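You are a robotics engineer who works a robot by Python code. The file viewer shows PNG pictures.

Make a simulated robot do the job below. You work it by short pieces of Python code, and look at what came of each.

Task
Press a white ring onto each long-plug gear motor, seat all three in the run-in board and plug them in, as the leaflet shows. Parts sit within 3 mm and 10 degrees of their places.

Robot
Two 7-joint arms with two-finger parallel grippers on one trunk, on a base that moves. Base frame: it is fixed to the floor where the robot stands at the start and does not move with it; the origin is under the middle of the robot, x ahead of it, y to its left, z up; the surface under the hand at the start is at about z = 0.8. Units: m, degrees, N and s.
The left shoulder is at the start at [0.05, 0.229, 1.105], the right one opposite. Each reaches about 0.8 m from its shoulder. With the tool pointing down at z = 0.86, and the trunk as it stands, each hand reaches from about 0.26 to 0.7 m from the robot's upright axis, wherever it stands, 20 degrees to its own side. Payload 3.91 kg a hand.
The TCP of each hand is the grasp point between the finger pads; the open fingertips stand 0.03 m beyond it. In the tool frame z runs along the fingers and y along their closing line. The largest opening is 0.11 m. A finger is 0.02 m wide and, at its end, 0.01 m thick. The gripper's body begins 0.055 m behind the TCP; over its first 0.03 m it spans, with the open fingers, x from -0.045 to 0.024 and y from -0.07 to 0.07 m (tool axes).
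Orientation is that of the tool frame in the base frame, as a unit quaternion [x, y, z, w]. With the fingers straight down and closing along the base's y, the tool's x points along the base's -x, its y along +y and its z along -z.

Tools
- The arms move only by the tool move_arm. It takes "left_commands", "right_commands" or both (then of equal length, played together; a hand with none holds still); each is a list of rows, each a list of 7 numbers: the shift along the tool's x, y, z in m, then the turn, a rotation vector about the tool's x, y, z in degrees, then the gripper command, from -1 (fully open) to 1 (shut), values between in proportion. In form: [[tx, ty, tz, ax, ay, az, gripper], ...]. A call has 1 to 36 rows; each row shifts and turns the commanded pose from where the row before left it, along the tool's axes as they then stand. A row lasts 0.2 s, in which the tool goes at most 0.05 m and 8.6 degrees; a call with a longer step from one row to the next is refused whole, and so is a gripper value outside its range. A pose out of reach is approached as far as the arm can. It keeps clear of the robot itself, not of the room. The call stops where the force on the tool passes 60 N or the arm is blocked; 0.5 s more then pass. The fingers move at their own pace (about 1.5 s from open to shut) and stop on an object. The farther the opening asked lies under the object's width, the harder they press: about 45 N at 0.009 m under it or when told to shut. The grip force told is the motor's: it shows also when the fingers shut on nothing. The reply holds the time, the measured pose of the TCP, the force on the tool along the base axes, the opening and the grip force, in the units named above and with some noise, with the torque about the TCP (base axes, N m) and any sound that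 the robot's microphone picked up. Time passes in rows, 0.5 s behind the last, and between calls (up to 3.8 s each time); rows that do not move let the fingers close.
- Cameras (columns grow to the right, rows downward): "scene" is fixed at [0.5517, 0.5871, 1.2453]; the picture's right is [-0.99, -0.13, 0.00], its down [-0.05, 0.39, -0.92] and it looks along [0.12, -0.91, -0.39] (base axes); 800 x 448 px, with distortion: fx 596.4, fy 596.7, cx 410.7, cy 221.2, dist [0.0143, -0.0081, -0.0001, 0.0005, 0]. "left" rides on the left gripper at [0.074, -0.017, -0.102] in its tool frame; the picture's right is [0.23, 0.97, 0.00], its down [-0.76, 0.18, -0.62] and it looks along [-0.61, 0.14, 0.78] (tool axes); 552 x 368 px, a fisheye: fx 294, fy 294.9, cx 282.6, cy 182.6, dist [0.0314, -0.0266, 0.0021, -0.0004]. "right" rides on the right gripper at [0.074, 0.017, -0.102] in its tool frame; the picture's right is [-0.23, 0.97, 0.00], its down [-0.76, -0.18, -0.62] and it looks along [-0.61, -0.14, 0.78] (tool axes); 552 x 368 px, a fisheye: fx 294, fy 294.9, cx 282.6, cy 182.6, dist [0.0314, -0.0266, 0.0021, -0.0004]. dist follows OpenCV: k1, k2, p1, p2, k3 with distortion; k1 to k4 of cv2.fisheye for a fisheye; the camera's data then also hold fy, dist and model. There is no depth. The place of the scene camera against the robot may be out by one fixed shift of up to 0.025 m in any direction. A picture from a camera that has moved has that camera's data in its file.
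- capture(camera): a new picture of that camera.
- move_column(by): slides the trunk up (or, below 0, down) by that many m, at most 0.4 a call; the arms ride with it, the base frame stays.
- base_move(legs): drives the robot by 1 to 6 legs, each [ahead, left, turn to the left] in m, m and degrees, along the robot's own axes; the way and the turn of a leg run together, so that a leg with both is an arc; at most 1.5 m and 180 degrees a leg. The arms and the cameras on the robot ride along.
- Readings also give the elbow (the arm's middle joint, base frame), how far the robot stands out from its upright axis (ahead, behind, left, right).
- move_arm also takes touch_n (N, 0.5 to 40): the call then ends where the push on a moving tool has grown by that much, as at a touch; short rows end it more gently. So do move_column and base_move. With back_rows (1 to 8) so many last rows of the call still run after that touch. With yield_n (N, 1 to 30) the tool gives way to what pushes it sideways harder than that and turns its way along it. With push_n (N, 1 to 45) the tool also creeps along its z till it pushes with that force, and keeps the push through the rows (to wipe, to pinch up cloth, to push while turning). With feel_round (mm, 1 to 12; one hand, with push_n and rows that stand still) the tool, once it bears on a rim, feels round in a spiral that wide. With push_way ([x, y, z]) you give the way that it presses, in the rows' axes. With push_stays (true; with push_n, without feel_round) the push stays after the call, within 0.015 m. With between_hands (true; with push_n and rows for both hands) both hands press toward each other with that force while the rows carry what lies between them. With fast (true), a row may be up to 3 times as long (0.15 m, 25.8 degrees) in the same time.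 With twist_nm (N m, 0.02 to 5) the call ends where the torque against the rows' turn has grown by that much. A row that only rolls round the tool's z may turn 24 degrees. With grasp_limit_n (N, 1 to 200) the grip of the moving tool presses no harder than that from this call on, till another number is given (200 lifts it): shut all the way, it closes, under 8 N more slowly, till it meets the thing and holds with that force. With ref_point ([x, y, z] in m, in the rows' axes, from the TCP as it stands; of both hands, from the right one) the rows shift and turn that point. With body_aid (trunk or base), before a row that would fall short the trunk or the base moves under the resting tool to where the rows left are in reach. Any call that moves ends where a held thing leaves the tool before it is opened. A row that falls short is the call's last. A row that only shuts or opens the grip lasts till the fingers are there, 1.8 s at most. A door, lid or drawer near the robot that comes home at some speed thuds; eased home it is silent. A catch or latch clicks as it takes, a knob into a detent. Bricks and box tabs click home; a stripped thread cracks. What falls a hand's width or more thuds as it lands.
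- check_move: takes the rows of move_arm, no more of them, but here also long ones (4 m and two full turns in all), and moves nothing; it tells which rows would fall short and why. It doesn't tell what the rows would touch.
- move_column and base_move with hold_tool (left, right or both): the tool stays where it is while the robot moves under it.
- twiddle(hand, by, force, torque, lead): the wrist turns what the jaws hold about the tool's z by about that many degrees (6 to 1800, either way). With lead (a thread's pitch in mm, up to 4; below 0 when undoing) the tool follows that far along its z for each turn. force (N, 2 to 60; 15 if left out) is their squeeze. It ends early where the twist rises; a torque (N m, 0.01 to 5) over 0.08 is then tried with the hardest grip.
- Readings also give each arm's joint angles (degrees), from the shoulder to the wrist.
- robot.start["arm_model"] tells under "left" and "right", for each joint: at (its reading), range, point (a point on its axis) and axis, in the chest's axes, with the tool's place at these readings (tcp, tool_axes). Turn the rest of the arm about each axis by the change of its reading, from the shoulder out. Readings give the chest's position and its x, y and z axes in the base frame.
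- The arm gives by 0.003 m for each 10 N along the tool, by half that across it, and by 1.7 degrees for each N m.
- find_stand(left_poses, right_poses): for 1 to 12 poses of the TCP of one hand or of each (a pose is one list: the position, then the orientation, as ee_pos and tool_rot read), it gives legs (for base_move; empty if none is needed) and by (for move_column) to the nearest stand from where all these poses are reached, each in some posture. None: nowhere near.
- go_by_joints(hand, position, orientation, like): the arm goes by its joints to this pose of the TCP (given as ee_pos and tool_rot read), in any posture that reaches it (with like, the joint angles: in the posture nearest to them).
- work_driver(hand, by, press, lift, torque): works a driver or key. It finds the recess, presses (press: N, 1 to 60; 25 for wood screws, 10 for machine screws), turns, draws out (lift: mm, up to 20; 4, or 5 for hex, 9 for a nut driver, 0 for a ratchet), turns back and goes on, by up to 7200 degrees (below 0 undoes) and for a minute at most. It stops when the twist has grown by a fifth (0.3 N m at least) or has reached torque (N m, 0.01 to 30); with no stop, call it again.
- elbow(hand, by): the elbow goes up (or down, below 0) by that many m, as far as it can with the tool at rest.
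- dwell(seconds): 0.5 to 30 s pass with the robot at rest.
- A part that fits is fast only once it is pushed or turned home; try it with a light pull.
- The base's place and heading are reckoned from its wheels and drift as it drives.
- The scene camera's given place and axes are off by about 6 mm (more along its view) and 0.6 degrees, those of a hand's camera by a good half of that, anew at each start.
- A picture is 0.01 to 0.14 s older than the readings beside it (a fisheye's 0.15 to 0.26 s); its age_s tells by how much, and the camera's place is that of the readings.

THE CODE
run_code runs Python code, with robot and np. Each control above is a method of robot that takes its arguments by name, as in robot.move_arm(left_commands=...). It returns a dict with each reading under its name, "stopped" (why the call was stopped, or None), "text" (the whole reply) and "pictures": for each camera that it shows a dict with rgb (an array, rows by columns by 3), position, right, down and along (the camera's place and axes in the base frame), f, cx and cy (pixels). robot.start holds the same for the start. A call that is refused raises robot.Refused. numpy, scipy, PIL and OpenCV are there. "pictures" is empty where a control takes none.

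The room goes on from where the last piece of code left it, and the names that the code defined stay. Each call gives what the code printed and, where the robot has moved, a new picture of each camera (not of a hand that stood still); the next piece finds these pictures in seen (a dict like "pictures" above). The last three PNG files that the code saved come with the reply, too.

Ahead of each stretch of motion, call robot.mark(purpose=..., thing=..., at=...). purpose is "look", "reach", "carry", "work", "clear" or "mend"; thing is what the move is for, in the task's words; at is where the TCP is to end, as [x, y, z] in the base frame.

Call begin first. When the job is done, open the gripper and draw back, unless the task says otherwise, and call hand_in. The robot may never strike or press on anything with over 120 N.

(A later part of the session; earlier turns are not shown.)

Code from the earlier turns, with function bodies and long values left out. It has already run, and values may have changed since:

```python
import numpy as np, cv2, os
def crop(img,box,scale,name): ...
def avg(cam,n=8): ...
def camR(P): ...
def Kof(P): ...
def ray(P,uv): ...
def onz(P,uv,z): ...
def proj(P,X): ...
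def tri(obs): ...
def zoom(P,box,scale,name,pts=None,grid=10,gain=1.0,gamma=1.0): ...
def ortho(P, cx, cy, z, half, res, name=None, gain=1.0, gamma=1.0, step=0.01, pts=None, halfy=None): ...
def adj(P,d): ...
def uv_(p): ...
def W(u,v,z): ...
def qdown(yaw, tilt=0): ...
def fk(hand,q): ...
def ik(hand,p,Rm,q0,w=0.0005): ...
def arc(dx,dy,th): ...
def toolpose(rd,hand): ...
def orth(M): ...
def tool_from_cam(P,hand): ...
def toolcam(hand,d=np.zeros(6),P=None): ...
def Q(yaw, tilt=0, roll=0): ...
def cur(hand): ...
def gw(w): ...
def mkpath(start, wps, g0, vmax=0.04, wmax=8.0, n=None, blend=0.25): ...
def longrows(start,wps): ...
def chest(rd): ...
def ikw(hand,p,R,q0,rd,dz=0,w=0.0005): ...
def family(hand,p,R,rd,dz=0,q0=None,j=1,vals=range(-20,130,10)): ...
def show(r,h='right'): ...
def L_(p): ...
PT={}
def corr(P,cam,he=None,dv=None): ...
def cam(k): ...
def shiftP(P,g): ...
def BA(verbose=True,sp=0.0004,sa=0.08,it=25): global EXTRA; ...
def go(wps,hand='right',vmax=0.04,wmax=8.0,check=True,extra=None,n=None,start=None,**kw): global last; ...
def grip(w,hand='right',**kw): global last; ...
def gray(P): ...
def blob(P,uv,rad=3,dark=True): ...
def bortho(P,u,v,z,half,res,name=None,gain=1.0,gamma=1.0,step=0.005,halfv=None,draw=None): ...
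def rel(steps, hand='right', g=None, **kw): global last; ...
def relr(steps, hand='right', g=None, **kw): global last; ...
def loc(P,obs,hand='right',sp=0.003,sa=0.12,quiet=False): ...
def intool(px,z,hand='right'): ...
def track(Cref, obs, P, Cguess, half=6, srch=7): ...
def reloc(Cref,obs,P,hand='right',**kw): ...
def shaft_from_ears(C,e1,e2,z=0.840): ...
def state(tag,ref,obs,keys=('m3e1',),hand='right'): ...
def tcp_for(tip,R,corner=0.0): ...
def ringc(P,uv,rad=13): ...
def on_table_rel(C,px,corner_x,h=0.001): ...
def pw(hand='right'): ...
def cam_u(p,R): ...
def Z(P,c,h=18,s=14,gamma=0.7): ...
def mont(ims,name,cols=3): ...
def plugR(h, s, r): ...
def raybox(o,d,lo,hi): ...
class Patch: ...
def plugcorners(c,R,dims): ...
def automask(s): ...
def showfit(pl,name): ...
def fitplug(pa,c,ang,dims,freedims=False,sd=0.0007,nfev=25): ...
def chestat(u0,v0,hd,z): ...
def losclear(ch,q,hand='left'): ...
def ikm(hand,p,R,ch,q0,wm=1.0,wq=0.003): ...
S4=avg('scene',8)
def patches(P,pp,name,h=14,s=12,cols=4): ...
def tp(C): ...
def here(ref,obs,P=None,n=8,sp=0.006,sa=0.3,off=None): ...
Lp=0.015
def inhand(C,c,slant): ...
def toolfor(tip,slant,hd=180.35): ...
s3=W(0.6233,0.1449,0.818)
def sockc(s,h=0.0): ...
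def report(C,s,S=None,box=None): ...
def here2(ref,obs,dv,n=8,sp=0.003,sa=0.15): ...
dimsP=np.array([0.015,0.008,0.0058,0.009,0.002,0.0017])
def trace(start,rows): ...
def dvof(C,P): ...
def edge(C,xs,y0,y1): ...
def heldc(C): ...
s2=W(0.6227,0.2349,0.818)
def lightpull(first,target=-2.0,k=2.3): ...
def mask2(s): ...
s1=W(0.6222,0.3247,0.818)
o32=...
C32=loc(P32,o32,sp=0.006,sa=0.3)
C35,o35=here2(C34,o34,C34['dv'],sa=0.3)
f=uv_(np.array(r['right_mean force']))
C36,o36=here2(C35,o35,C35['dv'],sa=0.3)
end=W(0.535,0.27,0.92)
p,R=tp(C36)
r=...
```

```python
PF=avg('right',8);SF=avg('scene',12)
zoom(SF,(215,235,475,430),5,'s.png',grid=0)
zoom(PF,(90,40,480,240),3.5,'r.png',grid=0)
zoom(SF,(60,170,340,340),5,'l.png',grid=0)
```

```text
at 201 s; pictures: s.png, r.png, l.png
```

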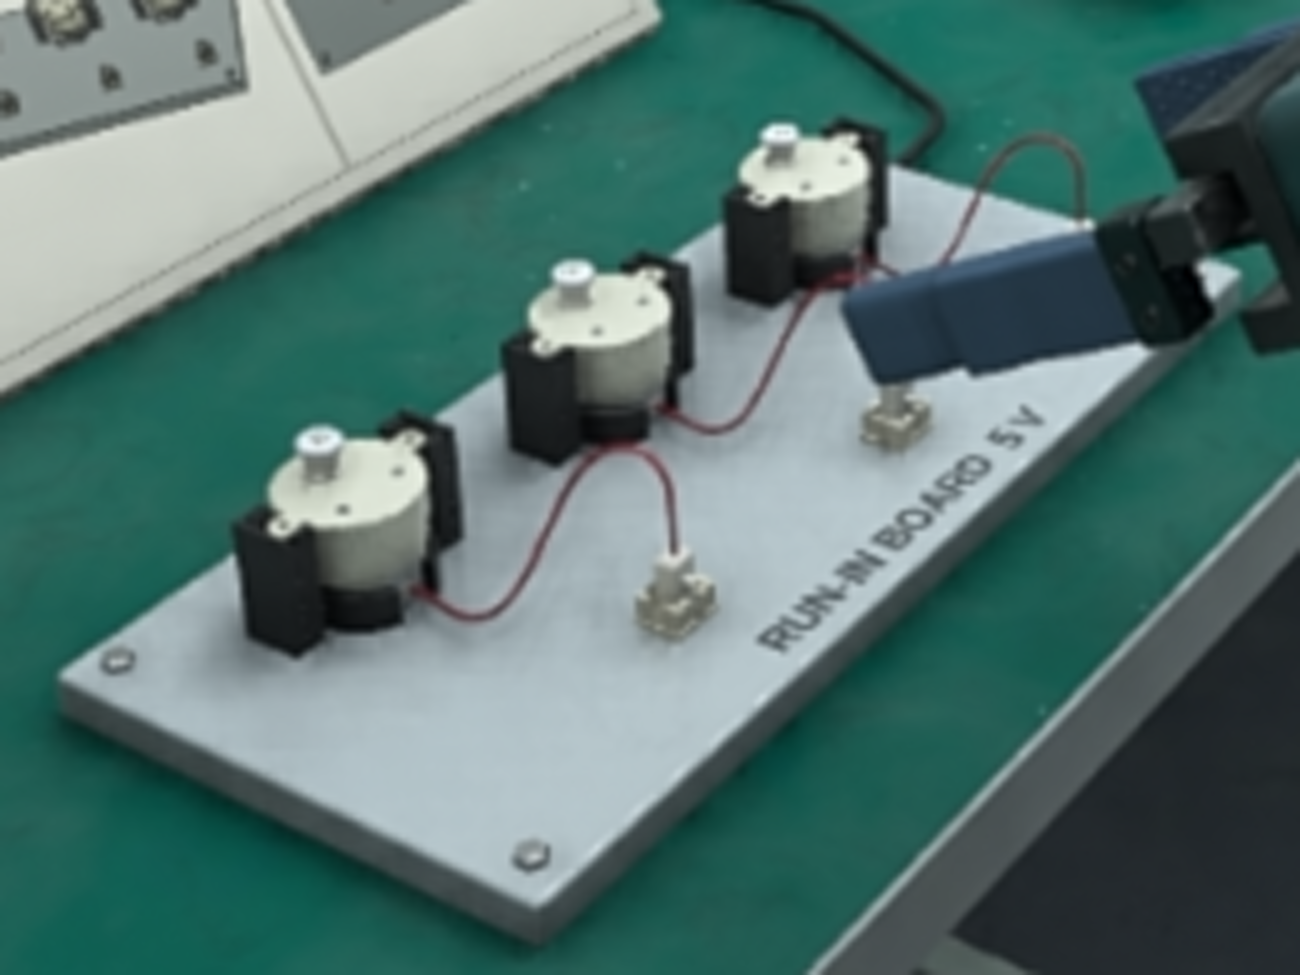

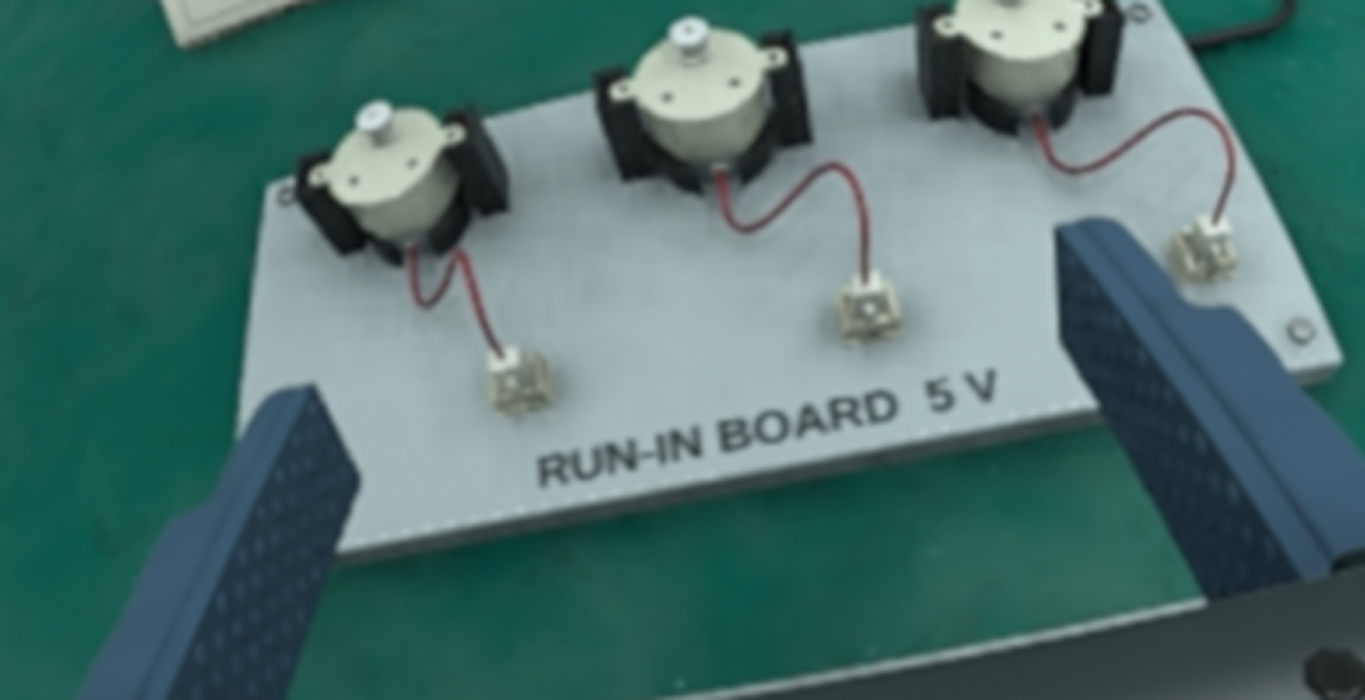

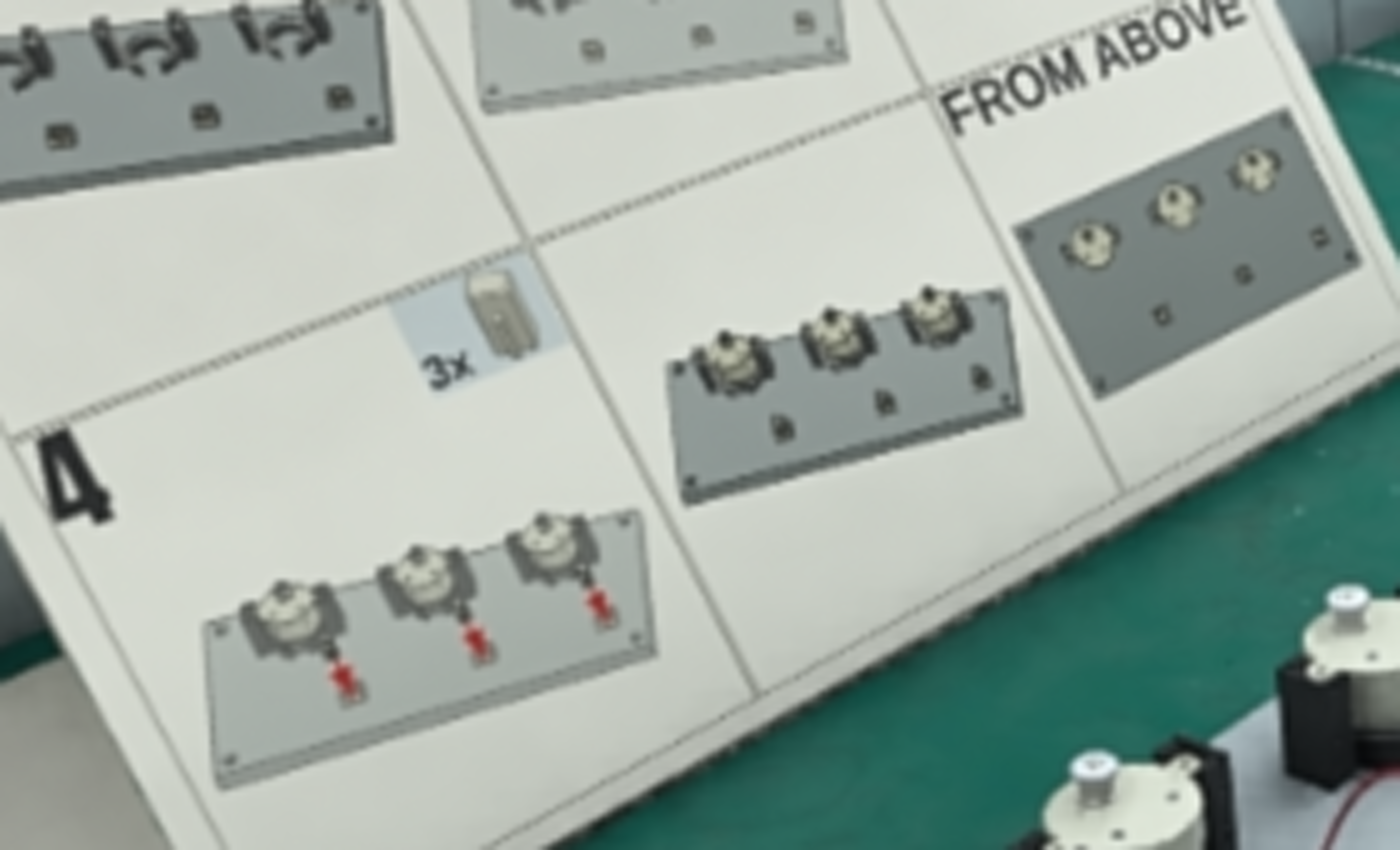

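```python
CF,oF=here2(C32,o32,np.r_[W(0.0015,-0.0005,-0.0005),0.1,-0.2,0],sa=0.3)
print({k:np.round(np.array(v)-proj(CF,PT[k]),1).tolist() for k,v in oF.items() if k[0]=='m'})
ims=[]
for s in (s1,s2,s3):
    pc=plugcorners(s+[0,0,-0.0053+Lp/2],plugR(180.35,90,0),dimsP)[:4];x,y=proj(CF,s+[0,0,0.004]).astype(int)
    ims.append(zoom(CF,(x-16,y-16,x+16,y+16),13,None,pts=np.r_[proj(CF,pc),proj(CF,sockc(s))],grid=0))
for c in ((284,340),(336,303),(376,274)):
    a=gray(S4)[c[1]-22:c[1]+6,c[0]-14:c[0]+14];b=gray(SF)[c[1]-25:c[1]+9,c[0]-17:c[0]+17]
    M=cv2.matchTemplate(b.astype(np.float32),a.astype(np.float32),cv2.TM_CCOEFF_NORMED);print(np.array(np.unravel_index(M.argmax(),M.shape))-3,M.max().round(3))
mont(ims,'m.png',3)
```

```text
16 of 20 rms 0.36 d [ 0.6849  0.4934 -1.1933] [-0.0457 -0.1524  0.1706] TRUE [0.5364 0.2704 0.9197]
{'m1e1': [0.0, 0.9], 'm1e2': [-0.0, 0.5], 'm1sh': [0.3, -0.3], 'm2e2': [0.3, 0.8], 'm2sh': [0.4, 0.1], 'm3e1': [0.3, 0.3], 'm3e2': [-0.3, -0.5], 'm3sh': [0.3, -0.6]}
[0 0] 0.981
[0 0] 0.964
[0 0] 0.975
at 201 s; pictures: m.png
```

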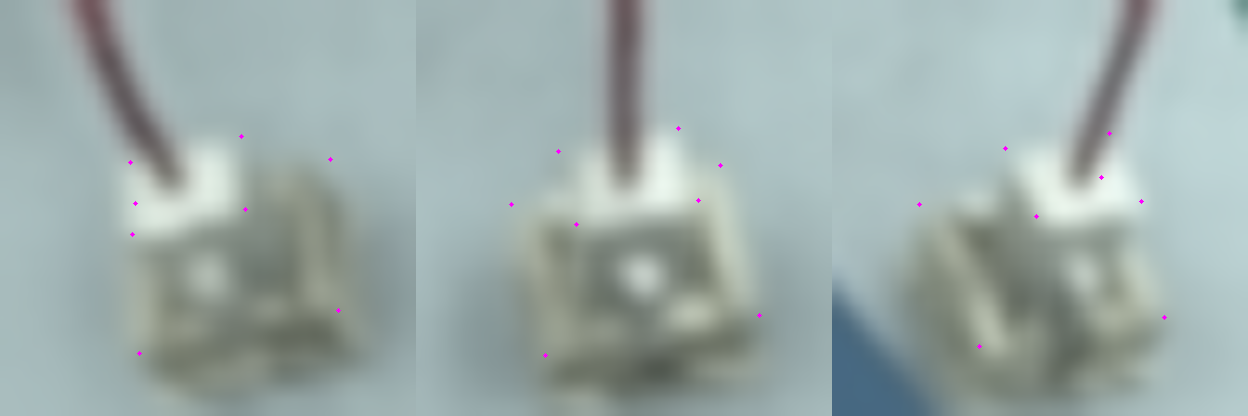

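Request:
hand_in()

```text
Handed in.
```

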